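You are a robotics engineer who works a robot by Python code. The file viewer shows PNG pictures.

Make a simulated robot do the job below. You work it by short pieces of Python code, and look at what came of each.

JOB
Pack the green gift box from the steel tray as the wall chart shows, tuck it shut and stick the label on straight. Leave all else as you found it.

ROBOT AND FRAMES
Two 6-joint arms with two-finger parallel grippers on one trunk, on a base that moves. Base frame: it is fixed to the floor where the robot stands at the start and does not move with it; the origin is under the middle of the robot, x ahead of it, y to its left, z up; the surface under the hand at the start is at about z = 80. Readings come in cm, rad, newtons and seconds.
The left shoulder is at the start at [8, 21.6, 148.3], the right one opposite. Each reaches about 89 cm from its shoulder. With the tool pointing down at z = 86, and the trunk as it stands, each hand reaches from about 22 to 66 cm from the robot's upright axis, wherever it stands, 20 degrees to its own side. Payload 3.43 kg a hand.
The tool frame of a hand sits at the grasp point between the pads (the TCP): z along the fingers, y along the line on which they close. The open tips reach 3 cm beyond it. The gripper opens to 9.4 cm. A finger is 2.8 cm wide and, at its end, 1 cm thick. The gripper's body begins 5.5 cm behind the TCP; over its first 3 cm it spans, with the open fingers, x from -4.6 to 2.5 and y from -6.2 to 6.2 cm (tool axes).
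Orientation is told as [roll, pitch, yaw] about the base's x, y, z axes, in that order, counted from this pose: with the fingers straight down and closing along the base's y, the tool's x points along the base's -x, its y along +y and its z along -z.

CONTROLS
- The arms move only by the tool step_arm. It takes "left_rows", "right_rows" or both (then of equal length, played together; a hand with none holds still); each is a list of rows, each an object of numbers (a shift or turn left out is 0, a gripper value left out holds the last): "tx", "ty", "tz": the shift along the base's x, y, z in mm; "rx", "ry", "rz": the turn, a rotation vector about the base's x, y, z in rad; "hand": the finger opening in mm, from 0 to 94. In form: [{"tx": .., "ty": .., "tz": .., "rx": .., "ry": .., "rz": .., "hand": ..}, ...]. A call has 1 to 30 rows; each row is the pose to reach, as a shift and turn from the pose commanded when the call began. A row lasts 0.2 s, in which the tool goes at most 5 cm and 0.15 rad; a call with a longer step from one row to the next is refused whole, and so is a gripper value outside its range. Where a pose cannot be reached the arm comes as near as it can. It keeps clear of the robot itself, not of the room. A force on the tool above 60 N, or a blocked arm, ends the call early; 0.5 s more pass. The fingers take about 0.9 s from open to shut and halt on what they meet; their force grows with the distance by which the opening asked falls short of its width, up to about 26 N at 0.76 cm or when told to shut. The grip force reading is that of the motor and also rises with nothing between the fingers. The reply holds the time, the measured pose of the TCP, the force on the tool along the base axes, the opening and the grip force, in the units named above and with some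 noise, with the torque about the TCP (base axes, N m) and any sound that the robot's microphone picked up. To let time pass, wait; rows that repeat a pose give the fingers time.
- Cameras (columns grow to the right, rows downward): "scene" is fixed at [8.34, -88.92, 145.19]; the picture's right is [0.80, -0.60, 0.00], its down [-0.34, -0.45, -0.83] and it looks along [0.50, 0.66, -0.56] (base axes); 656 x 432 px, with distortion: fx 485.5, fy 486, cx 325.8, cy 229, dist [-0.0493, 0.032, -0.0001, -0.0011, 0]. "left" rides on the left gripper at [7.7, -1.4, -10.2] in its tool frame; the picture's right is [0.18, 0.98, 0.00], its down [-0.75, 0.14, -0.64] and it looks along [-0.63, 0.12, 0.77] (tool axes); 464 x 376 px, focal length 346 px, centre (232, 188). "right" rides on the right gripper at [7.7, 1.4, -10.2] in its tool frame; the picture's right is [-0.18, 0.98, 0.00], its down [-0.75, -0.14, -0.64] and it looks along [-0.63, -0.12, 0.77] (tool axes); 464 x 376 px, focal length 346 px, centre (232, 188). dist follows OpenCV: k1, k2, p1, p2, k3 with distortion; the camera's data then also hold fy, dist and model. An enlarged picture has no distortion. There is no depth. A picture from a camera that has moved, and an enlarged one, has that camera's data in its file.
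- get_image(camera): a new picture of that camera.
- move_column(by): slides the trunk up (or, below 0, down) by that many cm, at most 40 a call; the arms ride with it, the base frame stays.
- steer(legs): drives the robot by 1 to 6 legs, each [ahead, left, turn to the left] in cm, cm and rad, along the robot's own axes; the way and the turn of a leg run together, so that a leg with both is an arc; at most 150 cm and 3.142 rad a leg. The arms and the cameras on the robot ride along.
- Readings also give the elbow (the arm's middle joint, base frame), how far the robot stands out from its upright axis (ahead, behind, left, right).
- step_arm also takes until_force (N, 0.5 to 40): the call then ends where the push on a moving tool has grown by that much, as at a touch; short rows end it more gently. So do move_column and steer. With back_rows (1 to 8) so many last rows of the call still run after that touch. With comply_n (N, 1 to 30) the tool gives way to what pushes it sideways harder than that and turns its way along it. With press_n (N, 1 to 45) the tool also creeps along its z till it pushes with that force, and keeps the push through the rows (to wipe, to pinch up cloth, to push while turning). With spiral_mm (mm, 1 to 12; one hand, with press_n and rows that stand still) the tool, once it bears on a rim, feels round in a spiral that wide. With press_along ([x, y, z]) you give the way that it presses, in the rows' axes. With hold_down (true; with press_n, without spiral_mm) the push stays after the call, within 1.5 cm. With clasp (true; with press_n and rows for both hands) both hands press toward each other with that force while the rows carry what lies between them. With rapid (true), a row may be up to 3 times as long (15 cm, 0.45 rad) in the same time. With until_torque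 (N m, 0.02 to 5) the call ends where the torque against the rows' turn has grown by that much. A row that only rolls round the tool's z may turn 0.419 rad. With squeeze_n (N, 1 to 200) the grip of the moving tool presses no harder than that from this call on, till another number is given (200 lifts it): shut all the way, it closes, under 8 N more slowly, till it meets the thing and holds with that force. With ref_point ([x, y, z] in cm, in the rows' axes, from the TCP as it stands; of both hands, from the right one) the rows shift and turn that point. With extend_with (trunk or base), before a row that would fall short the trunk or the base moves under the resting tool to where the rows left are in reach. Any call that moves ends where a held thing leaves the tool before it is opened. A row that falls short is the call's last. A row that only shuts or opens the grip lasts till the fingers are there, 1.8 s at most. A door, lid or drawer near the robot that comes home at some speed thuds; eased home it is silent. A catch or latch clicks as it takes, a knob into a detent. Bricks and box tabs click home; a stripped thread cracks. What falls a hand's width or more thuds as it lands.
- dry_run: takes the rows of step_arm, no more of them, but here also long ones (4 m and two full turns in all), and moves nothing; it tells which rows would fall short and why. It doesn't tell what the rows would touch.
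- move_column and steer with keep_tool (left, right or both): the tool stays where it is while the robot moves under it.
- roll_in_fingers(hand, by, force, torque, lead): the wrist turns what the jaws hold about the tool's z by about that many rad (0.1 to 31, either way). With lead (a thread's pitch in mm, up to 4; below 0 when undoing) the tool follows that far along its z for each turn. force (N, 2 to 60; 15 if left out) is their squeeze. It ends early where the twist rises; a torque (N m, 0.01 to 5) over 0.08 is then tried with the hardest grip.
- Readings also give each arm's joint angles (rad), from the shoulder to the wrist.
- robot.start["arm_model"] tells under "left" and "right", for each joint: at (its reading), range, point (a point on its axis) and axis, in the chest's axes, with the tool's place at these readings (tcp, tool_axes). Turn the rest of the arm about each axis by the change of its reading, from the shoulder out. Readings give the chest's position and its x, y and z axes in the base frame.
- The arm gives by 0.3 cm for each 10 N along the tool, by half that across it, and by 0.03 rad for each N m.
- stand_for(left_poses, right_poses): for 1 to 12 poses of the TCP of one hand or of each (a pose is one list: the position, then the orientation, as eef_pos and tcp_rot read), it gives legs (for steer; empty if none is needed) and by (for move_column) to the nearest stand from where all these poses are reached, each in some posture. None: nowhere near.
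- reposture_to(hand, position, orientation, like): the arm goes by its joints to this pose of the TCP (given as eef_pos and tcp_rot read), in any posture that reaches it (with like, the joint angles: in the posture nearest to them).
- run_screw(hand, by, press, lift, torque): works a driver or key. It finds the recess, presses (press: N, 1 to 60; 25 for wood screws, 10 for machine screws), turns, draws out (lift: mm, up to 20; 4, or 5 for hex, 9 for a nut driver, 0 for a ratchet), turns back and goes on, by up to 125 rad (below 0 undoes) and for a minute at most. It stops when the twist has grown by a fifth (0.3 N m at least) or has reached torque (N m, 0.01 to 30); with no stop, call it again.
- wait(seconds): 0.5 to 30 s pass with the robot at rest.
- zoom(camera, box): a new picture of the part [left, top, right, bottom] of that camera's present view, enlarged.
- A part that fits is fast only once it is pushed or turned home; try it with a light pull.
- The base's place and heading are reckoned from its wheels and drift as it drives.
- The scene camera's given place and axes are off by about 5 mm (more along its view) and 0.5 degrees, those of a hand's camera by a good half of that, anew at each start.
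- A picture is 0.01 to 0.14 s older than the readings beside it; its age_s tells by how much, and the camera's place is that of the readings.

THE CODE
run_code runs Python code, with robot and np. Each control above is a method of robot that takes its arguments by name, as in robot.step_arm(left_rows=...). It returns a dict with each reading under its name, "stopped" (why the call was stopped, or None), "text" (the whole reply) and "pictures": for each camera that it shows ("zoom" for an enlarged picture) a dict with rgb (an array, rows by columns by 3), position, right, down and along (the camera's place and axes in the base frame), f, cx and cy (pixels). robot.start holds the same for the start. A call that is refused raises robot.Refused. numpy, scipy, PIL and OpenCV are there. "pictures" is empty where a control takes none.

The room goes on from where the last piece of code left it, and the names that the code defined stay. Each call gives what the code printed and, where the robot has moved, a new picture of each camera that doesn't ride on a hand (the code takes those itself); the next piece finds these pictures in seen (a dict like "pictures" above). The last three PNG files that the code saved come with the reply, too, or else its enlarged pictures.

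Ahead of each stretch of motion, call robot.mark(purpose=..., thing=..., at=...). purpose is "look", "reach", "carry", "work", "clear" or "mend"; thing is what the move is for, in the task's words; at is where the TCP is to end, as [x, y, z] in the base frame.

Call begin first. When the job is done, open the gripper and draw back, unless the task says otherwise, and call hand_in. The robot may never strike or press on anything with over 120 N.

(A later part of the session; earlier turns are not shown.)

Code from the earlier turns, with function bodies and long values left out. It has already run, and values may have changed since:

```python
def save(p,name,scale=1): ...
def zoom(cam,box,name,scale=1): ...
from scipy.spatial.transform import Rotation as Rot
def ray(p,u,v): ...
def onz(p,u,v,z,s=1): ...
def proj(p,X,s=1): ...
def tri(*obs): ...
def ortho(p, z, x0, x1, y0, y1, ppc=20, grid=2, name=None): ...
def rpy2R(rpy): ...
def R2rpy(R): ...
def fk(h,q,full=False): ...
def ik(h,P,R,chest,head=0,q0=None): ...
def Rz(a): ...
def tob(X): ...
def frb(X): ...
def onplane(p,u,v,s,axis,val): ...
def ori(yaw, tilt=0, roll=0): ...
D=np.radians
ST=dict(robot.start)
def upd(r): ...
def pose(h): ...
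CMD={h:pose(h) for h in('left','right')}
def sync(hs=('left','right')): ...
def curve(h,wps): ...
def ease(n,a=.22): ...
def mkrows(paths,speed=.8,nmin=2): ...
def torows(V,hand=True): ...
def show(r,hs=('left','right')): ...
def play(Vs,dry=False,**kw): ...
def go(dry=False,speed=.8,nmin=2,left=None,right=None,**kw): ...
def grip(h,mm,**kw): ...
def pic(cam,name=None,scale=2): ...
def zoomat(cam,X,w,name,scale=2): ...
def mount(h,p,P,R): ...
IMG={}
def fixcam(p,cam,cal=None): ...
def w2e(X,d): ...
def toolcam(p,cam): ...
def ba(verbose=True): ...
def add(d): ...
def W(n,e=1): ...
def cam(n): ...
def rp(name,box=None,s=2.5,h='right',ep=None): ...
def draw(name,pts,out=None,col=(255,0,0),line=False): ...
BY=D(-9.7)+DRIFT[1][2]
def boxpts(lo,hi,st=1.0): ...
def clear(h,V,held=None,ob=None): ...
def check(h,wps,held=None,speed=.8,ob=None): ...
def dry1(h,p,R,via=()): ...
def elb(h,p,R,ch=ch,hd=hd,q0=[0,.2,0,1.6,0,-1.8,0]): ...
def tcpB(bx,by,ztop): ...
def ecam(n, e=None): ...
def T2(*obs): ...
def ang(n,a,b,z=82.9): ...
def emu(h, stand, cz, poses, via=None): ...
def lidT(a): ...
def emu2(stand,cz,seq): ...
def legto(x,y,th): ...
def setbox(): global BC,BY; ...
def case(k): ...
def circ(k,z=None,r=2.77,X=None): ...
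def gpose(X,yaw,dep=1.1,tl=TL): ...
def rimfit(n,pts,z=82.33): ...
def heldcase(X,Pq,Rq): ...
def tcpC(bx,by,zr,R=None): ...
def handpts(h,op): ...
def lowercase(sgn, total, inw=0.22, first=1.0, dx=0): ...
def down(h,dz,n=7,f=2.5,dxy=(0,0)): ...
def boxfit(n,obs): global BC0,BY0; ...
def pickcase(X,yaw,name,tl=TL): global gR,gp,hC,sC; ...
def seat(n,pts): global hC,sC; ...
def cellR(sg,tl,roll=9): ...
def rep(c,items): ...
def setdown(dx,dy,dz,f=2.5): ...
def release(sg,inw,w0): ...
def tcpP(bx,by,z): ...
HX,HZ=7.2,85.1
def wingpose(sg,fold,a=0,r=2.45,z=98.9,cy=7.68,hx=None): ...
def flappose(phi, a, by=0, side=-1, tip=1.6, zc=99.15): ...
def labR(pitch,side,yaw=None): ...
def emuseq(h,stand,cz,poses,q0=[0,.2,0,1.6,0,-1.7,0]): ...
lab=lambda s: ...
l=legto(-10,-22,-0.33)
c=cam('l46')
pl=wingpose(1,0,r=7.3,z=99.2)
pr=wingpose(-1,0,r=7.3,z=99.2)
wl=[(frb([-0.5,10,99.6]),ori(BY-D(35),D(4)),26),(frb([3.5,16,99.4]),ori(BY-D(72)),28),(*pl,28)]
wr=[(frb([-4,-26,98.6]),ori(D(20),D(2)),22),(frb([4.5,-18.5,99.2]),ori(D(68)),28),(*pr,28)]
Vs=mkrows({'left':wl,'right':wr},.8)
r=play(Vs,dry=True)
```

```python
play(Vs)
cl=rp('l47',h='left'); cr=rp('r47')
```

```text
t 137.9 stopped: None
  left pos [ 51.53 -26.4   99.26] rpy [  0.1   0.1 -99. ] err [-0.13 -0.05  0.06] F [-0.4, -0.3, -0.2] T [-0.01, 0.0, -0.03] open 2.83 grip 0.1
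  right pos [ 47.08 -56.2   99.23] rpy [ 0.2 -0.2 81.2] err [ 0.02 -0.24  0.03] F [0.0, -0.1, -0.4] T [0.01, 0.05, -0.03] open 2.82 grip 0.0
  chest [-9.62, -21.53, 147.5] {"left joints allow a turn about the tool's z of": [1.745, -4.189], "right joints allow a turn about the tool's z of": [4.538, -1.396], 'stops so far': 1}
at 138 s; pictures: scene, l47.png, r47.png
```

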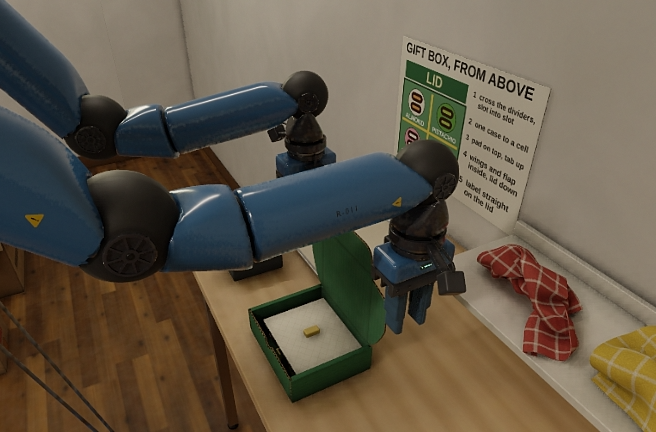

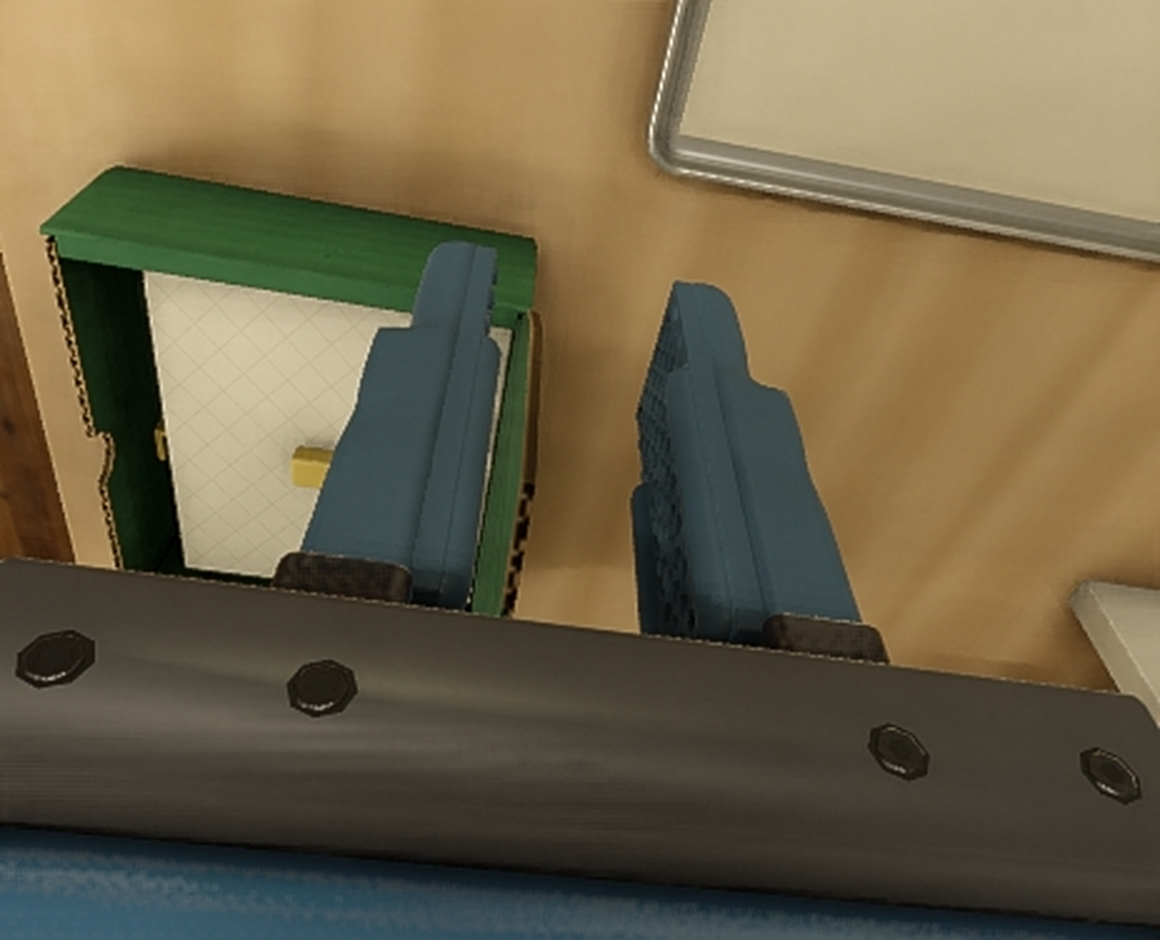

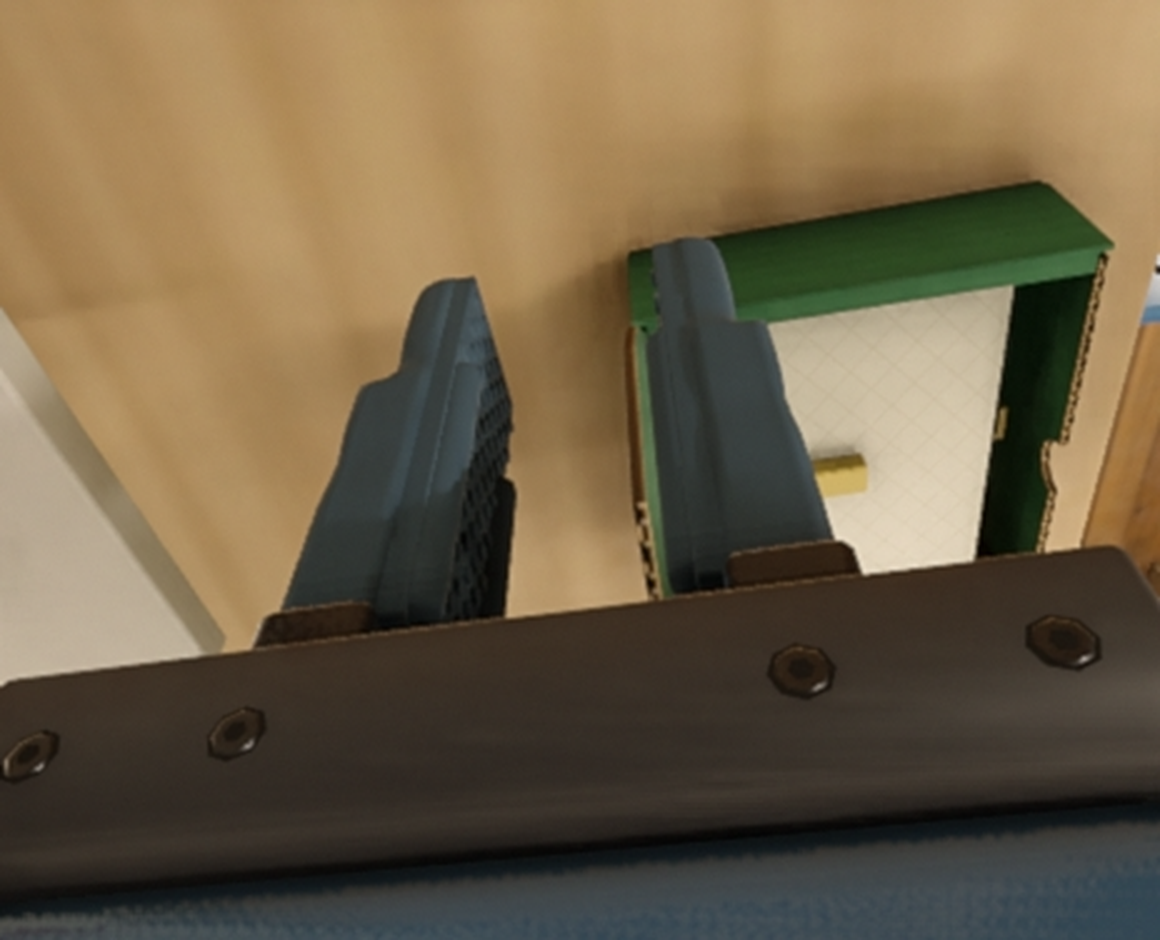

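```python
zl=rp('l47z',[170,105,290,250],h='left'); zr=rp('r47z',[200,105,320,250])
X,res=T2(('l47',528,486),('s45',528,168)); print('L top outer',tob(X),res)
X,res=T2(('r47',641,503),('s45',1049,726)); print('R top outer',tob(X),res)
for c,n,items in[(cl,'L',[('wing top a',(528,486),97.0),('wing top b',(509,612),98.0),('wing low',(535,316),88),('box BL top',(533,308),85.2),('FL top',(41,231),85.2),('FL bot',(115,167),80.15),('BL bot',(537,240),80.15),('in a',(62,257),85.2),('in b',(410,312),85.2),('pad',(144,270),83.47)]),(cr,'R',[('wing top a',(641,503),97.0),('wing top b',(655,597),97.7),('box BR top',(631,320),85.2),('FR top',(1114,245),85.2),('FR bot',(1042,181),80.15),('BR bot',(628,254),80.15),('in a',(1097,273),85.2),('in b',(770,321),85.2),('pad',(1013,287),83.47)])]:
    for nm,uv,z in items: print(n,nm,tob(onz(c,*uv,z,2.5)))
print(tob(pose('left')[0]),tob(pose('right')[0]))
```

```text
L top outer [ 7.11 11.91 96.9 ] [0.24, 0.24]
R top outer [  6.84 -12.27  97.66] [0.07, 0.07]
L wing top a [ 6.87 12.12 97.  ]
L wing top b [ 6.89  9.73 98.  ]
L wing low [ 6.87 10.5  88.  ]
L box BL top [ 6.9   9.16 85.2 ]
L FL top [-7.59  9.06 85.2 ]
L FL bot [-7.52  9.06 80.15]
L BL bot [ 6.84  9.05 80.15]
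L in a [-7.15  8.31 85.2 ]
L in b [ 3.15  8.33 85.2 ]
L pad [-5.59  7.28 83.47]
R wing top a [  6.9  -11.57  97.  ]
R wing top b [ 6.94 -9.61 97.7 ]
R box BR top [ 7.03 -8.69 85.2 ]
R FR top [-7.56 -8.53 85.2 ]
R FR bot [-7.46 -8.5  80.15]
R BR bot [ 6.96 -8.48 80.15]
R in a [-7.24 -7.65 85.2 ]
R in b [ 2.68 -7.83 85.2 ]
R pad [-5.54 -6.55 83.47]
[ 7.23 14.92 99.26] [  7.4  -15.21  99.23]
at 138 s; pictures: l47z.png, r47z.png
```

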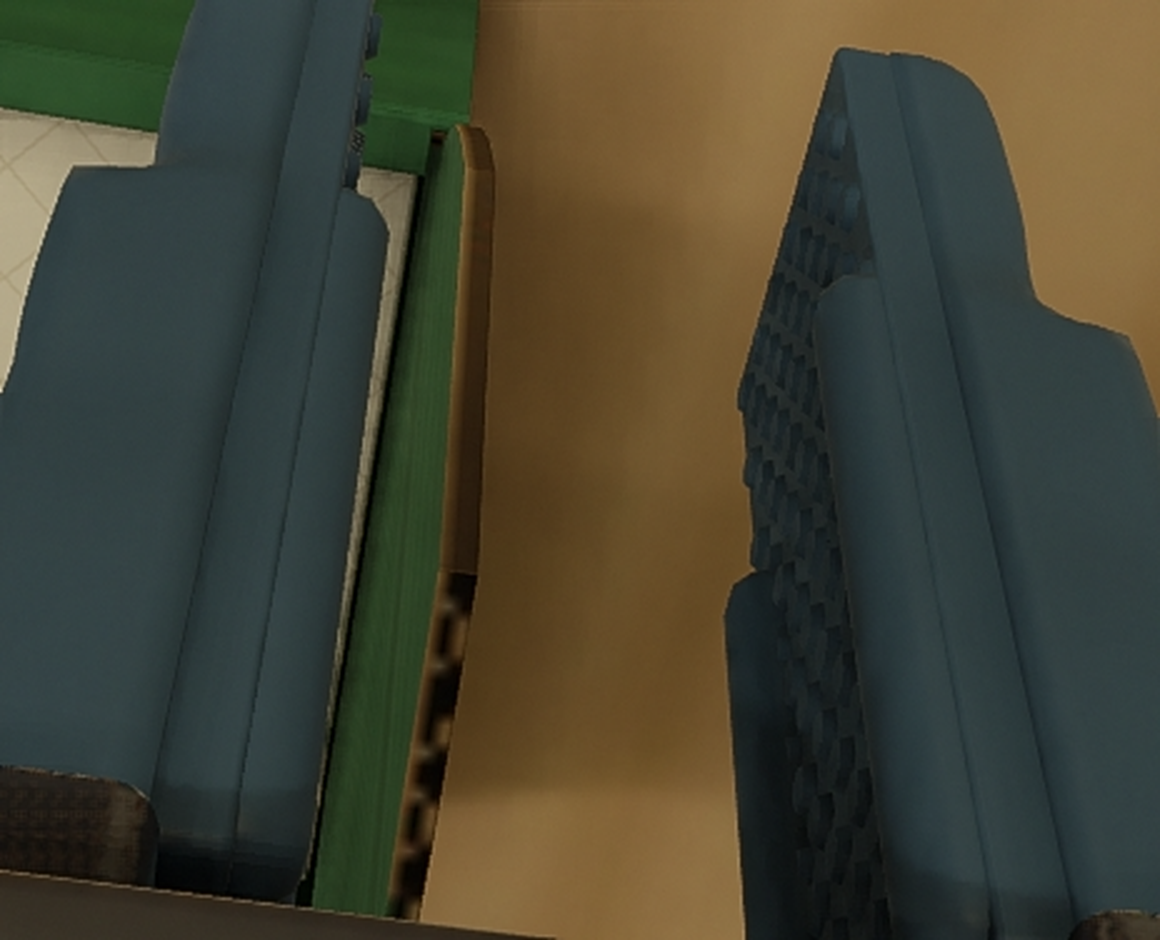

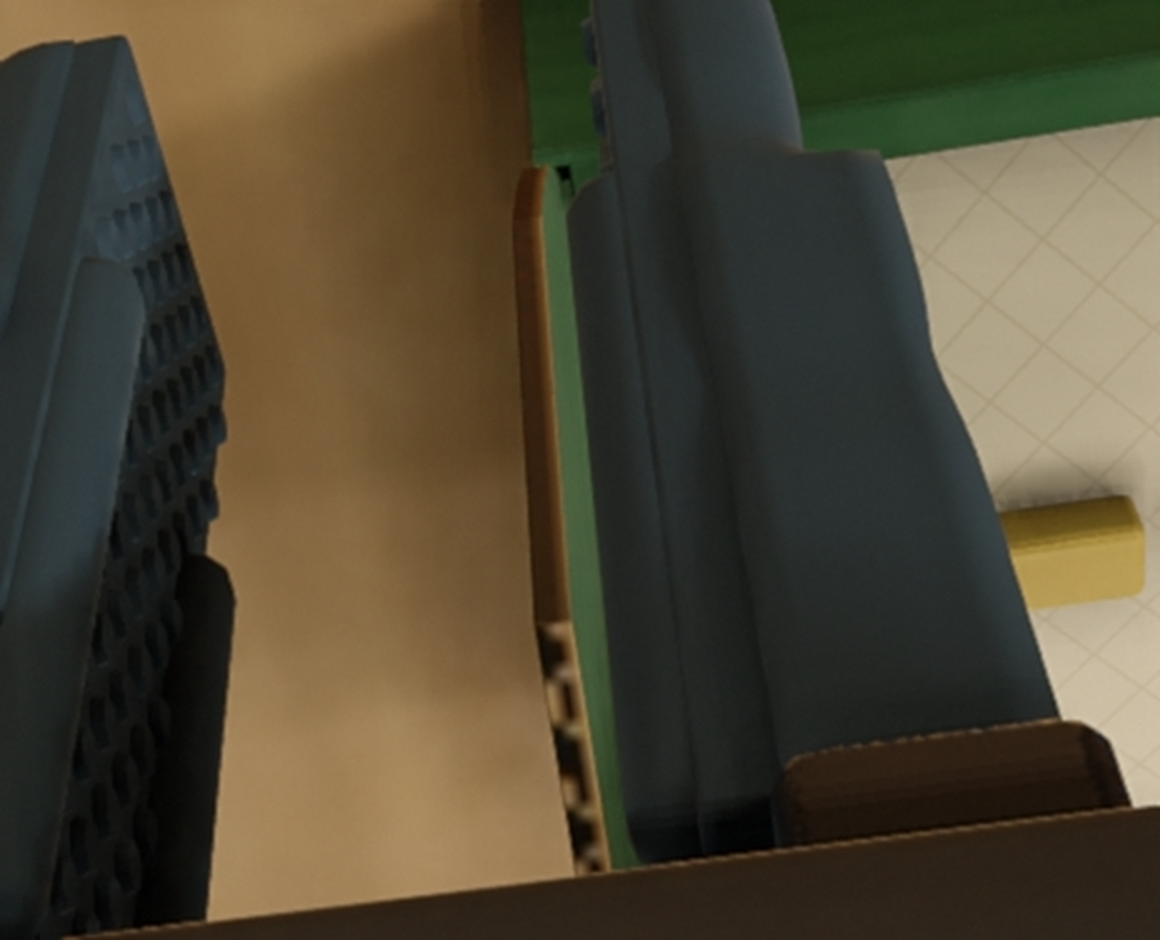

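```python
add({'FLtop2':[('s44',329,462),('l47',41,231)],'FRtop2':[('s44',510,768),('r47',1114,245)],'BRtop2':[('s44',857,624),('r47',631,320)],'FRbot2':[('s44',516,862),('r47',1042,181)],'BRbot2':[('s44',849,715),('r47',628,254)],'padB_NL':[('s44',394,507),('l47',144,270)],'paper':[('l47',681,133)]})
BC3=frb([-0.32,0.27,0]); BY3=BY
ba(False); setbox(); print('direct',BC3)
for n in('FLtop2','FRtop2','BRtop2'): print(n,tob(W(n,3)))
cl=cam('l47'); cr=cam('r47')
print(tob(onz(cl,528,486,97,2.5)),tob(onz(cr,641,503,97,2.5)))
BC=BC3; BY=BY3
pl=wingpose(1,0); pr=wingpose(-1,0)
Vs=mkrows({'left':[(*wingpose(1,0,r=5.6,z=99.0),20),(*pl,14)],'right':[(*wingpose(-1,0,r=5.6,z=99.0),20),(*pr,14)]},.35,nmin=5); r=play(Vs,dry=True)
play(Vs)
cl=rp('l48',h='left'); cr=rp('r48')
```

```text
scene [-0.24 -0.15  0.46] [0.11 0.24 0.01]
left [ 0.06 -0.1   0.27] [-0.1   0.01 -0.07]
right [0.27 0.13 0.05] [ 0.06 -0.51  0.  ]
finger [1.28 0.06 2.94] drift {0: (array([0., 0.]), np.float64(0.0)), 1: (array([-0.24,  0.01]), np.float64(0.06)), 2: (array([-0.18,  0.07]), np.float64(0.23)), 3: (array([0.37, 0.44]), np.float64(-0.29))} rms 0.03632294374770498
bad [('padFR', 'l3a', array([ 0.04, -0.15])), ('padFL', 'r2b', array([-0.01, -0.1 ])), ('padFL', 'l3a', array([ 0.02, -0.11])), ('padNL', 'lz2', array([ 0.1 , -0.01])), ('padNL', 'l3a', array([ 0.01, -0.13])), ('A_ffoot_bot', 'l3a', array([ 0.  , -0.12])), ('BLtop', 'bx2', array([ 0.06, -0.07])), ('BLtop', 'rF', array([-0.02, -0.14])), ('paper', 'l15b', array([-0.05, -0.1 ])), ('dispFR', 'l37', array([-0.12,  0.03])), ('BRbot2', 'r47', array([-0.03, -0.16]))]
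box [ 41.86 -39.77   0.  ] -9.203455265711849
direct [ 41.82 -39.71   0.  ]
FLtop2 [-7.3   8.89 85.38]
FRtop2 [-7.22 -8.78 85.3 ]
BRtop2 [ 7.37 -8.78 85.09]
[ 7.06 11.92 97.  ] [  7.26 -11.71  97.  ]
5 rows: every row is in reach
t 139.6 stopped: None
  left pos [ 50.53 -30.82  98.87] rpy [  0.1   0.2 -99. ] err [-0.11  0.01 -0.03] F [0.2, 0.0, 0.0] T [-0.01, 0.02, -0.01] open 1.91 grip 0.0
  right pos [ 47.69 -50.89  99.06] rpy [ 0.2 -0.2 81.2] err [ 0.16 -0.04  0.16] F [0.1, 0.1, 0.3] T [-0.01, -0.01, 0.0] open 1.46 grip 0.1
  chest [-9.61, -21.52, 147.5] {"left joints allow a turn about the tool's z of": [1.745, -4.189], "right joints allow a turn about the tool's z of": [4.538, -1.396], 'stops so far': 1}
at 140 s; pictures: scene, l48.png, r48.png
```

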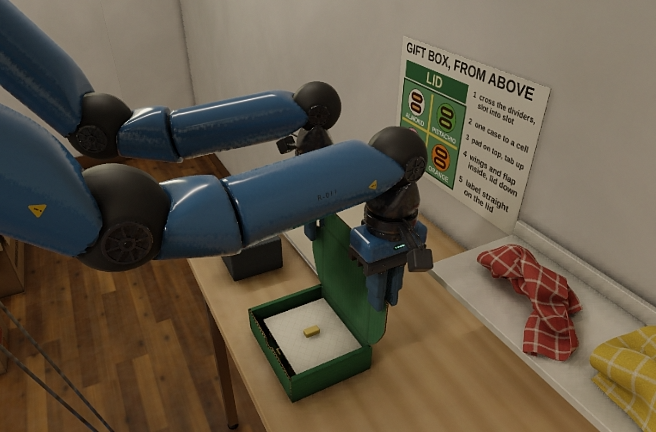

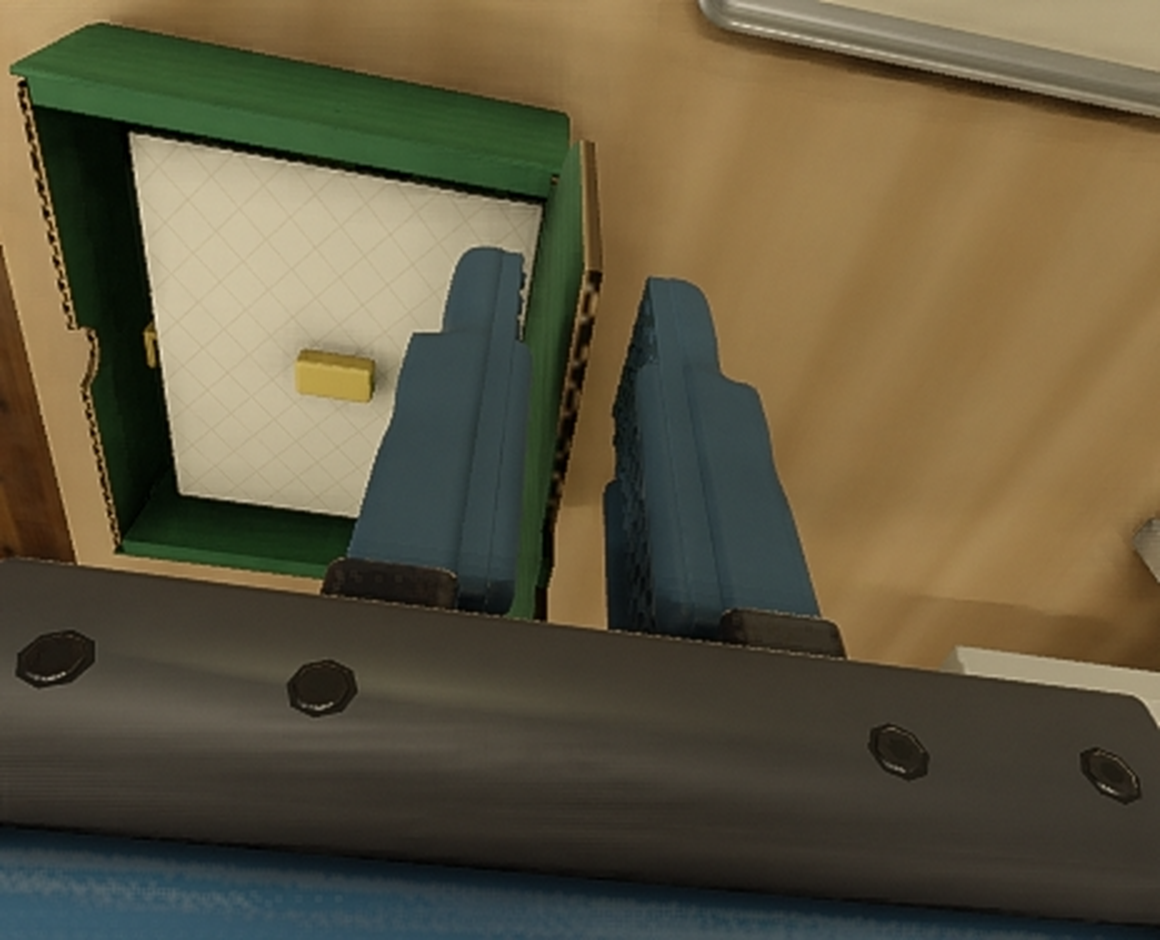

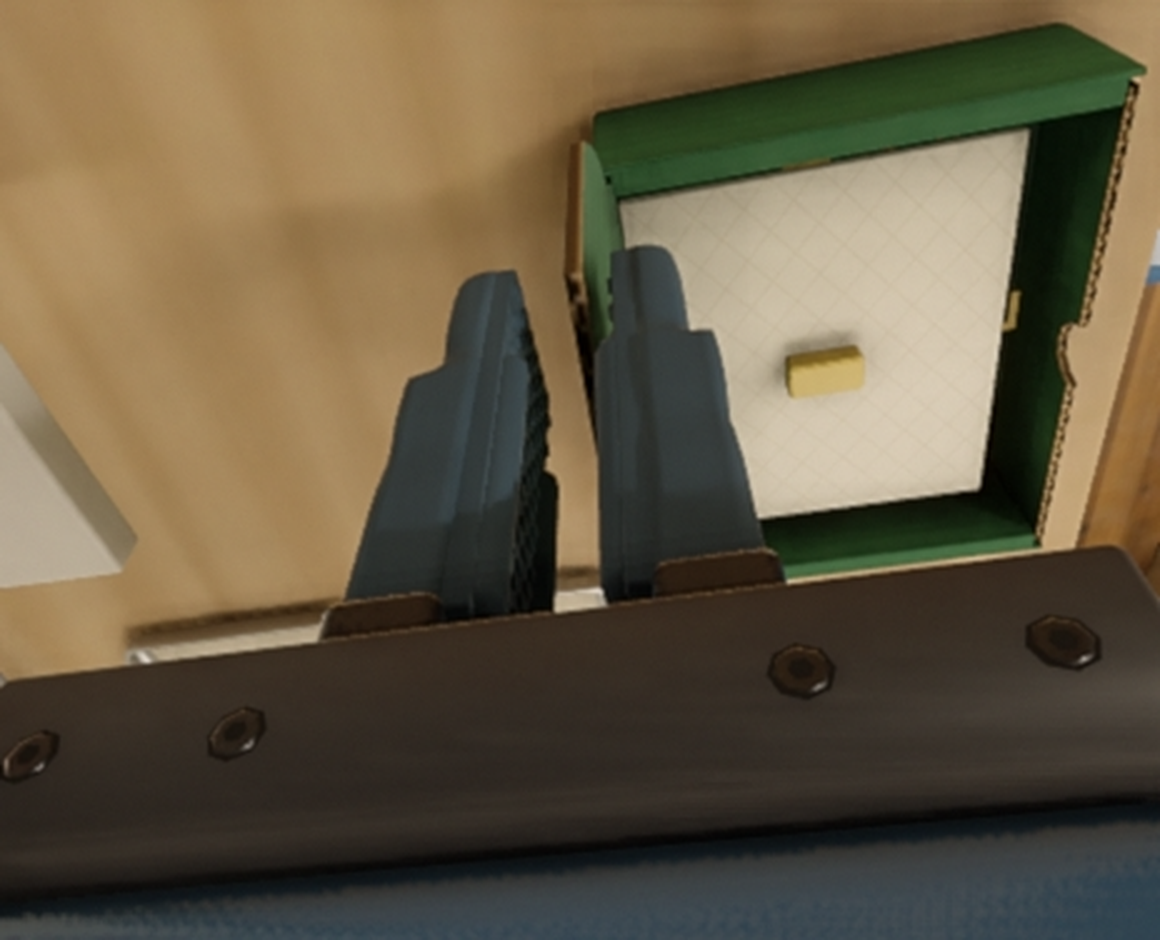

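```python
X,res=T2(('l48',592,273),('l47',528,486)); Pq,Rq=pose('left'); print('L',tob(X),res,'tool',Rq.T@(X-Pq),'tcp',tob(Pq))
X,res=T2(('r48',575,279),('r47',641,503)); Pq,Rq=pose('right'); print('R',tob(X),res,'tool',Rq.T@(X-Pq),'tcp',tob(Pq))
for c,n,items in[(cl,'L',[('wing top a',(592,273),97.0),('wing notch',(548,560),98.45),('in a',(33,107),85.2),('in b',(548,197),85.2),('far in',(122,543),85.2),('BL top',(565,165),85.2)]),(cr,'R',[('wing top a',(575,279),97.0),('in a',(1125,105),85.2),('in b',(618,197),85.2),('far in',(1035,533),85.2),('BR top',(600,165),85.2)])]:
    for nm,uv,z in items: print(n,nm,tob(onz(c,*uv,z,2.5)))
p=zoom('scene',[290,205,420,345],'s48',2.2)
```

```text
L [ 7.24 11.48 96.61] [0.02, 0.02] tool [ 1.35 -0.01  2.27] tcp [ 7.24 10.12 98.87]
R [  7.16 -11.79  96.96] [0.08, 0.08] tool [1.65 0.35 2.09] tcp [  7.51 -10.14  99.06]
L wing top a [ 7.22 11.67 97.  ]
L wing notch [ 7.36  6.95 98.45]
L in a [-6.92  7.8  85.2 ]
L in b [ 6.83  7.88 85.2 ]
L far in [-7.04 -8.62 85.2 ]
L BL top [ 7.15  8.86 85.2 ]
R wing top a [  7.07 -11.82  97.  ]
R in a [-6.96 -8.03 85.2 ]
R in b [ 6.66 -8.08 85.2 ]
R far in [-6.87  8.05 85.2 ]
R BR top [ 7.   -9.08 85.2 ]
at 140 s; pictures: s48.png
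```

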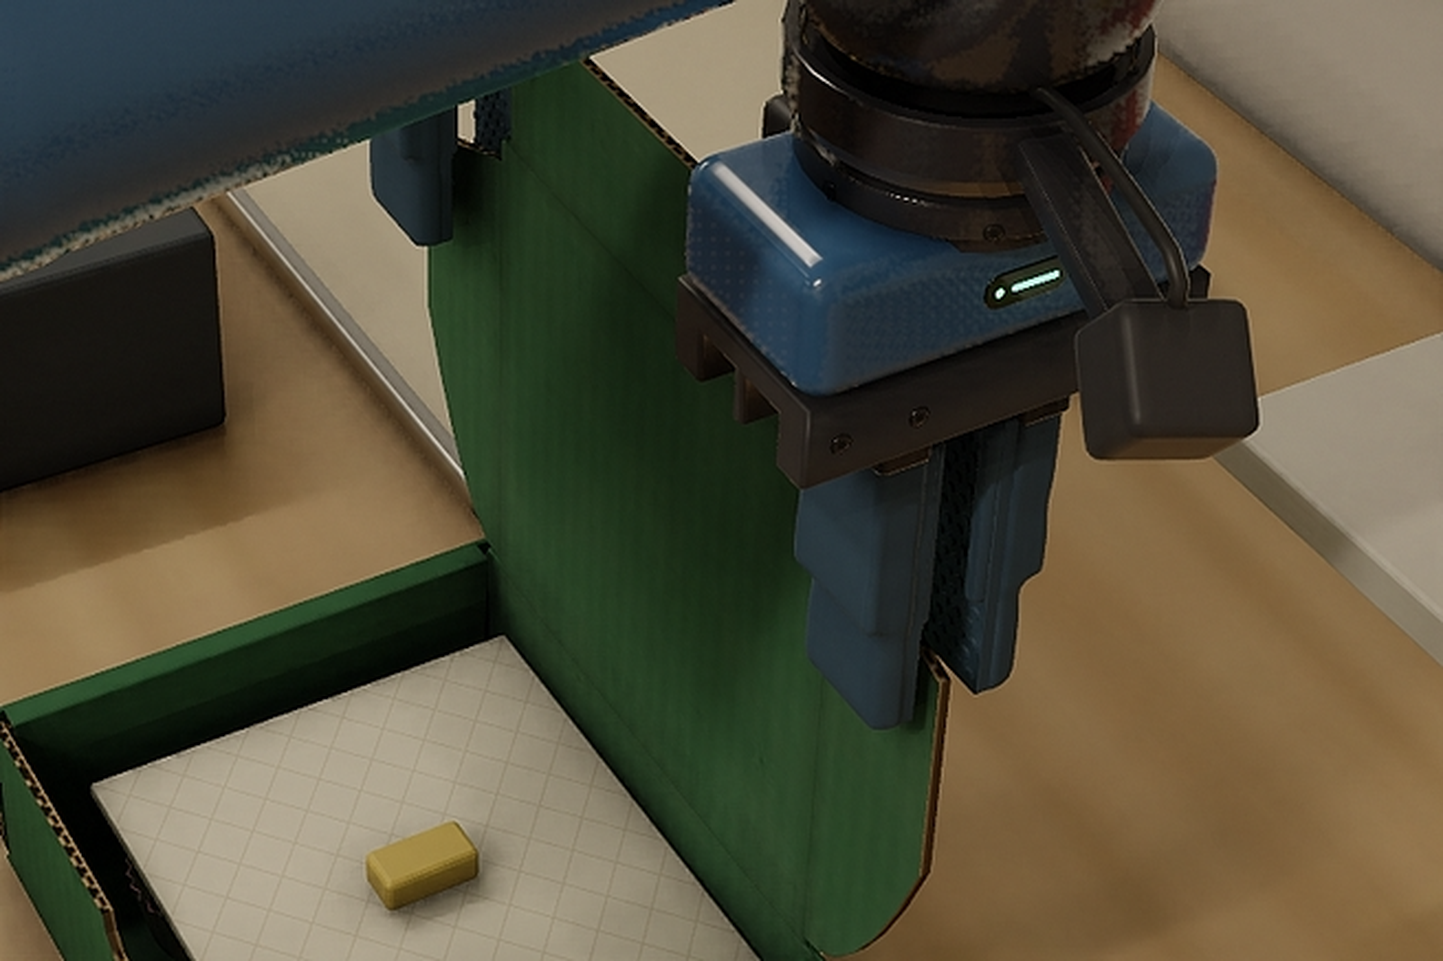

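```python
WP={1:dict(cy=7.58,hx=7.2,z=98.55),-1:dict(cy=7.72,hx=6.98,z=98.55)}
def wp2(sg,f,a=0,**k): return wingpose(sg,D(f),D(a),**{**WP[sg],**k})
def seqrows(h,poses,ops):
    p0,R0=CMD[h]; return np.array([np.r_[p-p0,Rot.from_matrix(R@R0.T).as_rotvec(),o] for (p,R),o in zip(poses,ops)])
robot.mark(purpose='work',thing='wings, fold inward',at=list(wp2(1,100)[0]))
fs=[0,0,0]+list(100*ease(17)); ops=[5]*len(fs)
Vs={'left':seqrows('left',[wp2(1,f) for f in fs],ops),'right':seqrows('right',[wp2(-1,f) for f in fs],ops)}
r=play(Vs,dry=True)
if 'every row' in r['text']:
    play(Vs)
    cl=rp('l49',h='left'); cr=rp('r49'); p=zoom('scene',[235,200,415,405],'s49',2); IMG['s49']=('scene',0,2)
```

```text
20 rows: every row is in reach
t 143.3 stopped: stopped in row 17 (left hand): the held thing left the tool; the commanded pose is now the measured one
  left pos [ 47.79 -32.21  98.68] rpy [  0.3   0.2 -23.4] err [0.14 1.02 0.13] F [0.0, 0.9, 1.1] T [0.05, 0.0, -0.08] open 0.51 grip 1.5
  right pos [ 45.25 -48.93  98.66] rpy [0.1 0.1 5.8] err [ 0.08 -1.17  0.11] F [-0.4, -1.0, 1.1] T [0.0, -0.01, 0.06] open 0.55 grip 2.2
  chest [-9.63, -21.49, 147.51] {"left joints allow a turn about the tool's z of": [3.142, -2.793], "right joints allow a turn about the tool's z of": [3.142, -2.793], 'stops so far': 1, 'stopped in row 17 (left hand)': 'the held thing left the tool; the commanded pose is now the measured one'}
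time_s: 143.3
left_eef_pos: [47.79, -32.21, 98.68]
left_tcp_rot: [0.006, 0.004, -0.409]
left_contact_force: [0.0, 0.9, 1.1]
left_torque: [0.05, 0.0, -0.08]
left_opening: 0.51
left_grasp_force: 1.5
left_joint angles: [-0.251, 0.468, 0.0, 1.29, -0.007, -1.765, 0.175]
left_elbow: [21.3, -14.58, 116.57]
right_eef_pos: [45.25, -48.93, 98.66]
right_tcp_rot: [0.001, 0.002, 0.102]
right_contact_force: [-0.4, -1.0, 1.1]
right_torque: [0.0, -0.01, 0.06]
right_opening: 0.55
right_grasp_force: 2.2
right_joint angles: [-0.255, 0.572, 0.0, 1.117, 0.0, -1.693, -0.182]
right_elbow: [13.38, -46.49, 119.12]
left joints allow a turn about the tool's z of: [3.142, -2.793]
right joints allow a turn about the tool's z of: [3.142, -2.793]
trunk travel left (down, up): [-80.7, 3.3]
robot x, y, heading: [-9.88, -21.68, -0.332]
stands out: [65.8, 35.1, 34.1, 36.0]
chest position: [-9.63, -21.49, 147.51]
chest axes: [[0.9444, -0.3287, -0.0001], [0.3287, 0.9444, -0.0001], [0.0001, 0.0001, 1.0]]
stops so far: 1
stopped in row 17 (left hand): the held thing left the tool; the commanded pose is now the measured one
at 143 s; pictures: scene, l49.png, r49.png, s49.png
```

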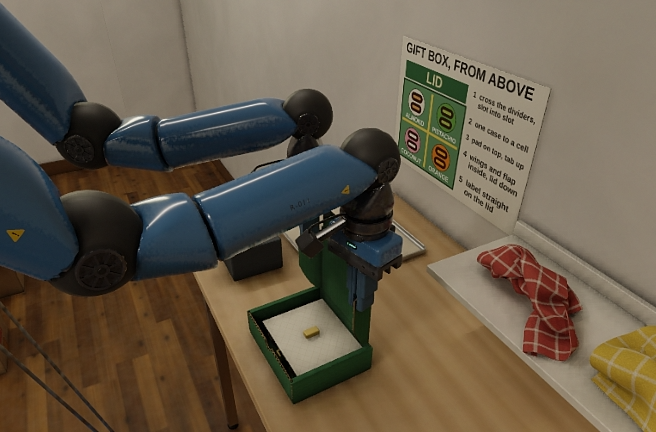

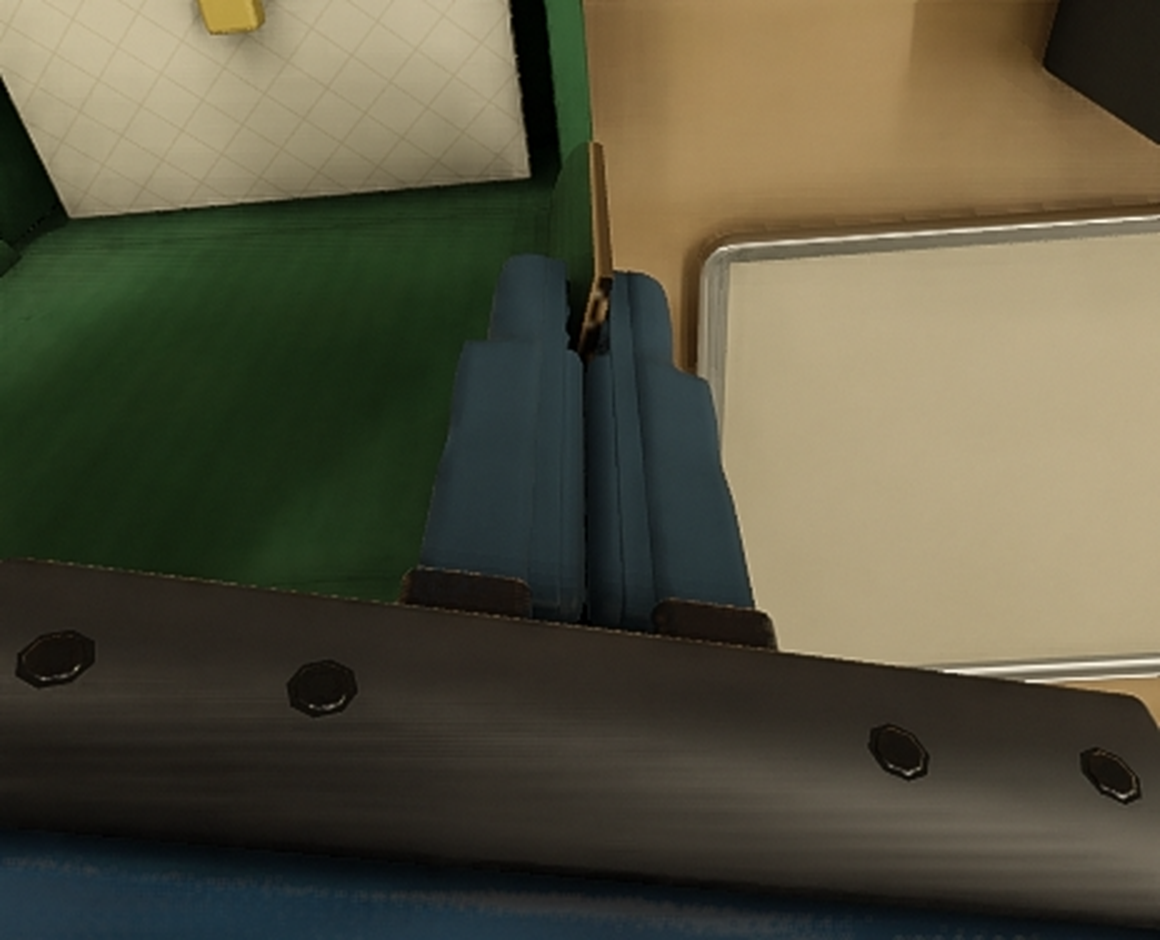

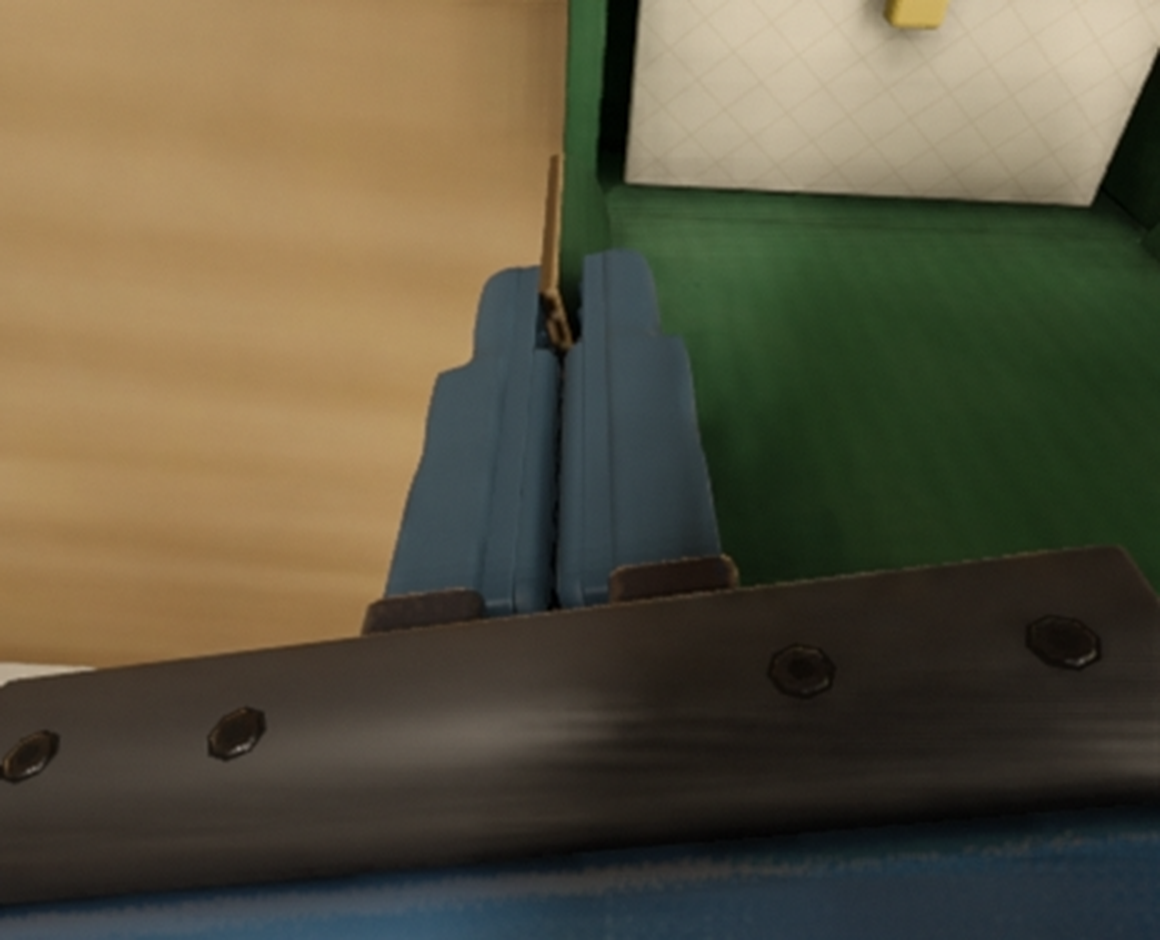

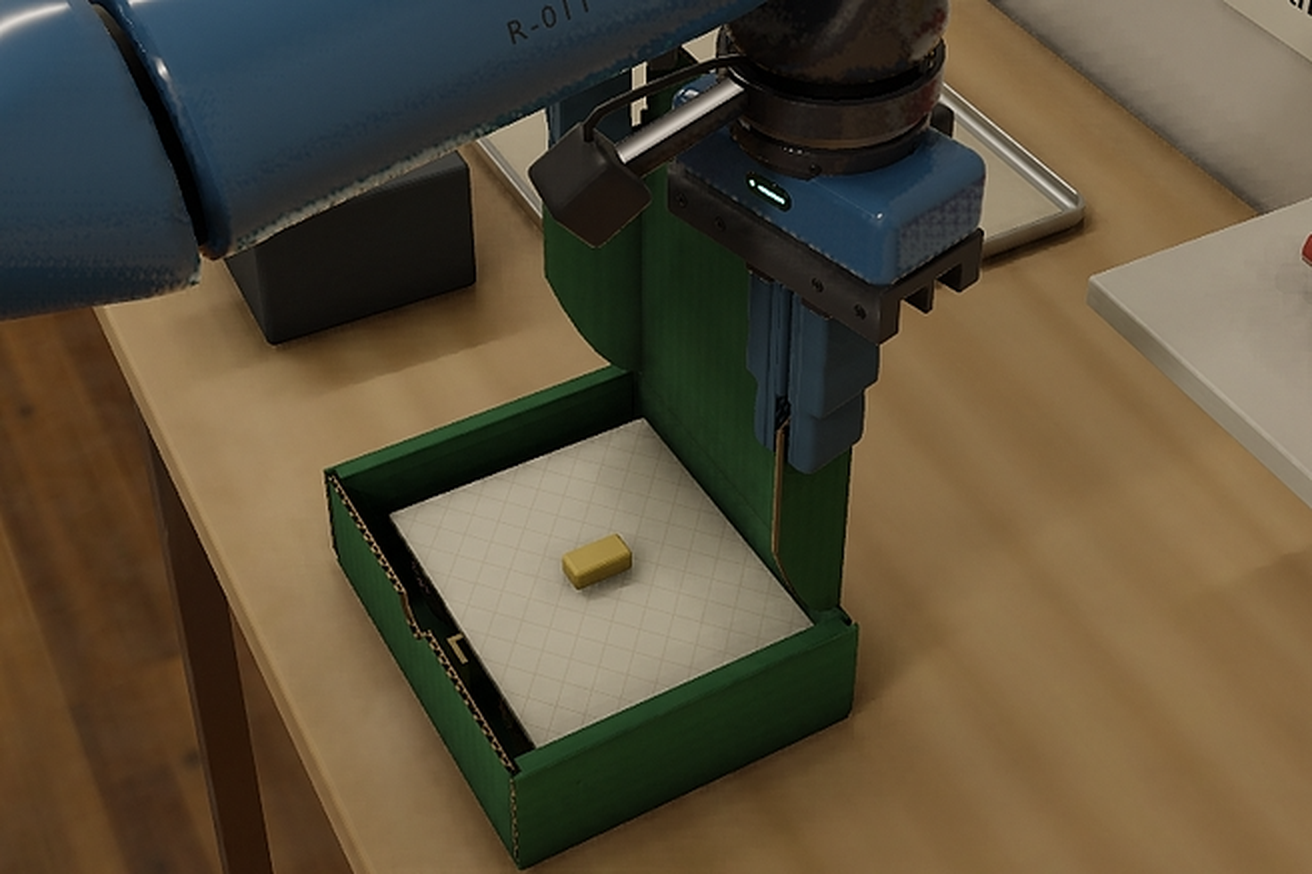

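```python
import inspect
print(WP, BC, BY, HX, HZ)
print(pose('left'), pose('right'))
```

```text
{1: {'cy': 7.58, 'hx': 7.2, 'z': 98.55}, -1: {'cy': 7.72, 'hx': 6.98, 'z': 98.55}} [ 41.82 -39.71   0.  ] -0.15399804745196802 7.2 85.1
(array([ 47.79, -32.21,  98.68]), array([[-0.92,  0.4 , -0.  ],
       [ 0.4 ,  0.92,  0.01],
       [ 0.  ,  0.01, -1.  ]])) (array([ 45.25, -48.93,  98.66]), array([[-0.99, -0.1 , -0.  ],
       [-0.1 ,  0.99,  0.  ],
       [ 0.  ,  0.  , -1.  ]]))
at 143 s; pictures: none, as the robot has not moved
```

```python
c=zoom('scene',[235,200,415,405],'s50',2); IMG['s50']=('scene',0,2)
cl=rp('l50',h='left',s=2); cr=rp('r50',h='right',s=2)
```

```text
at 143 s; pictures: s50.png, l50.png, r50.png
```

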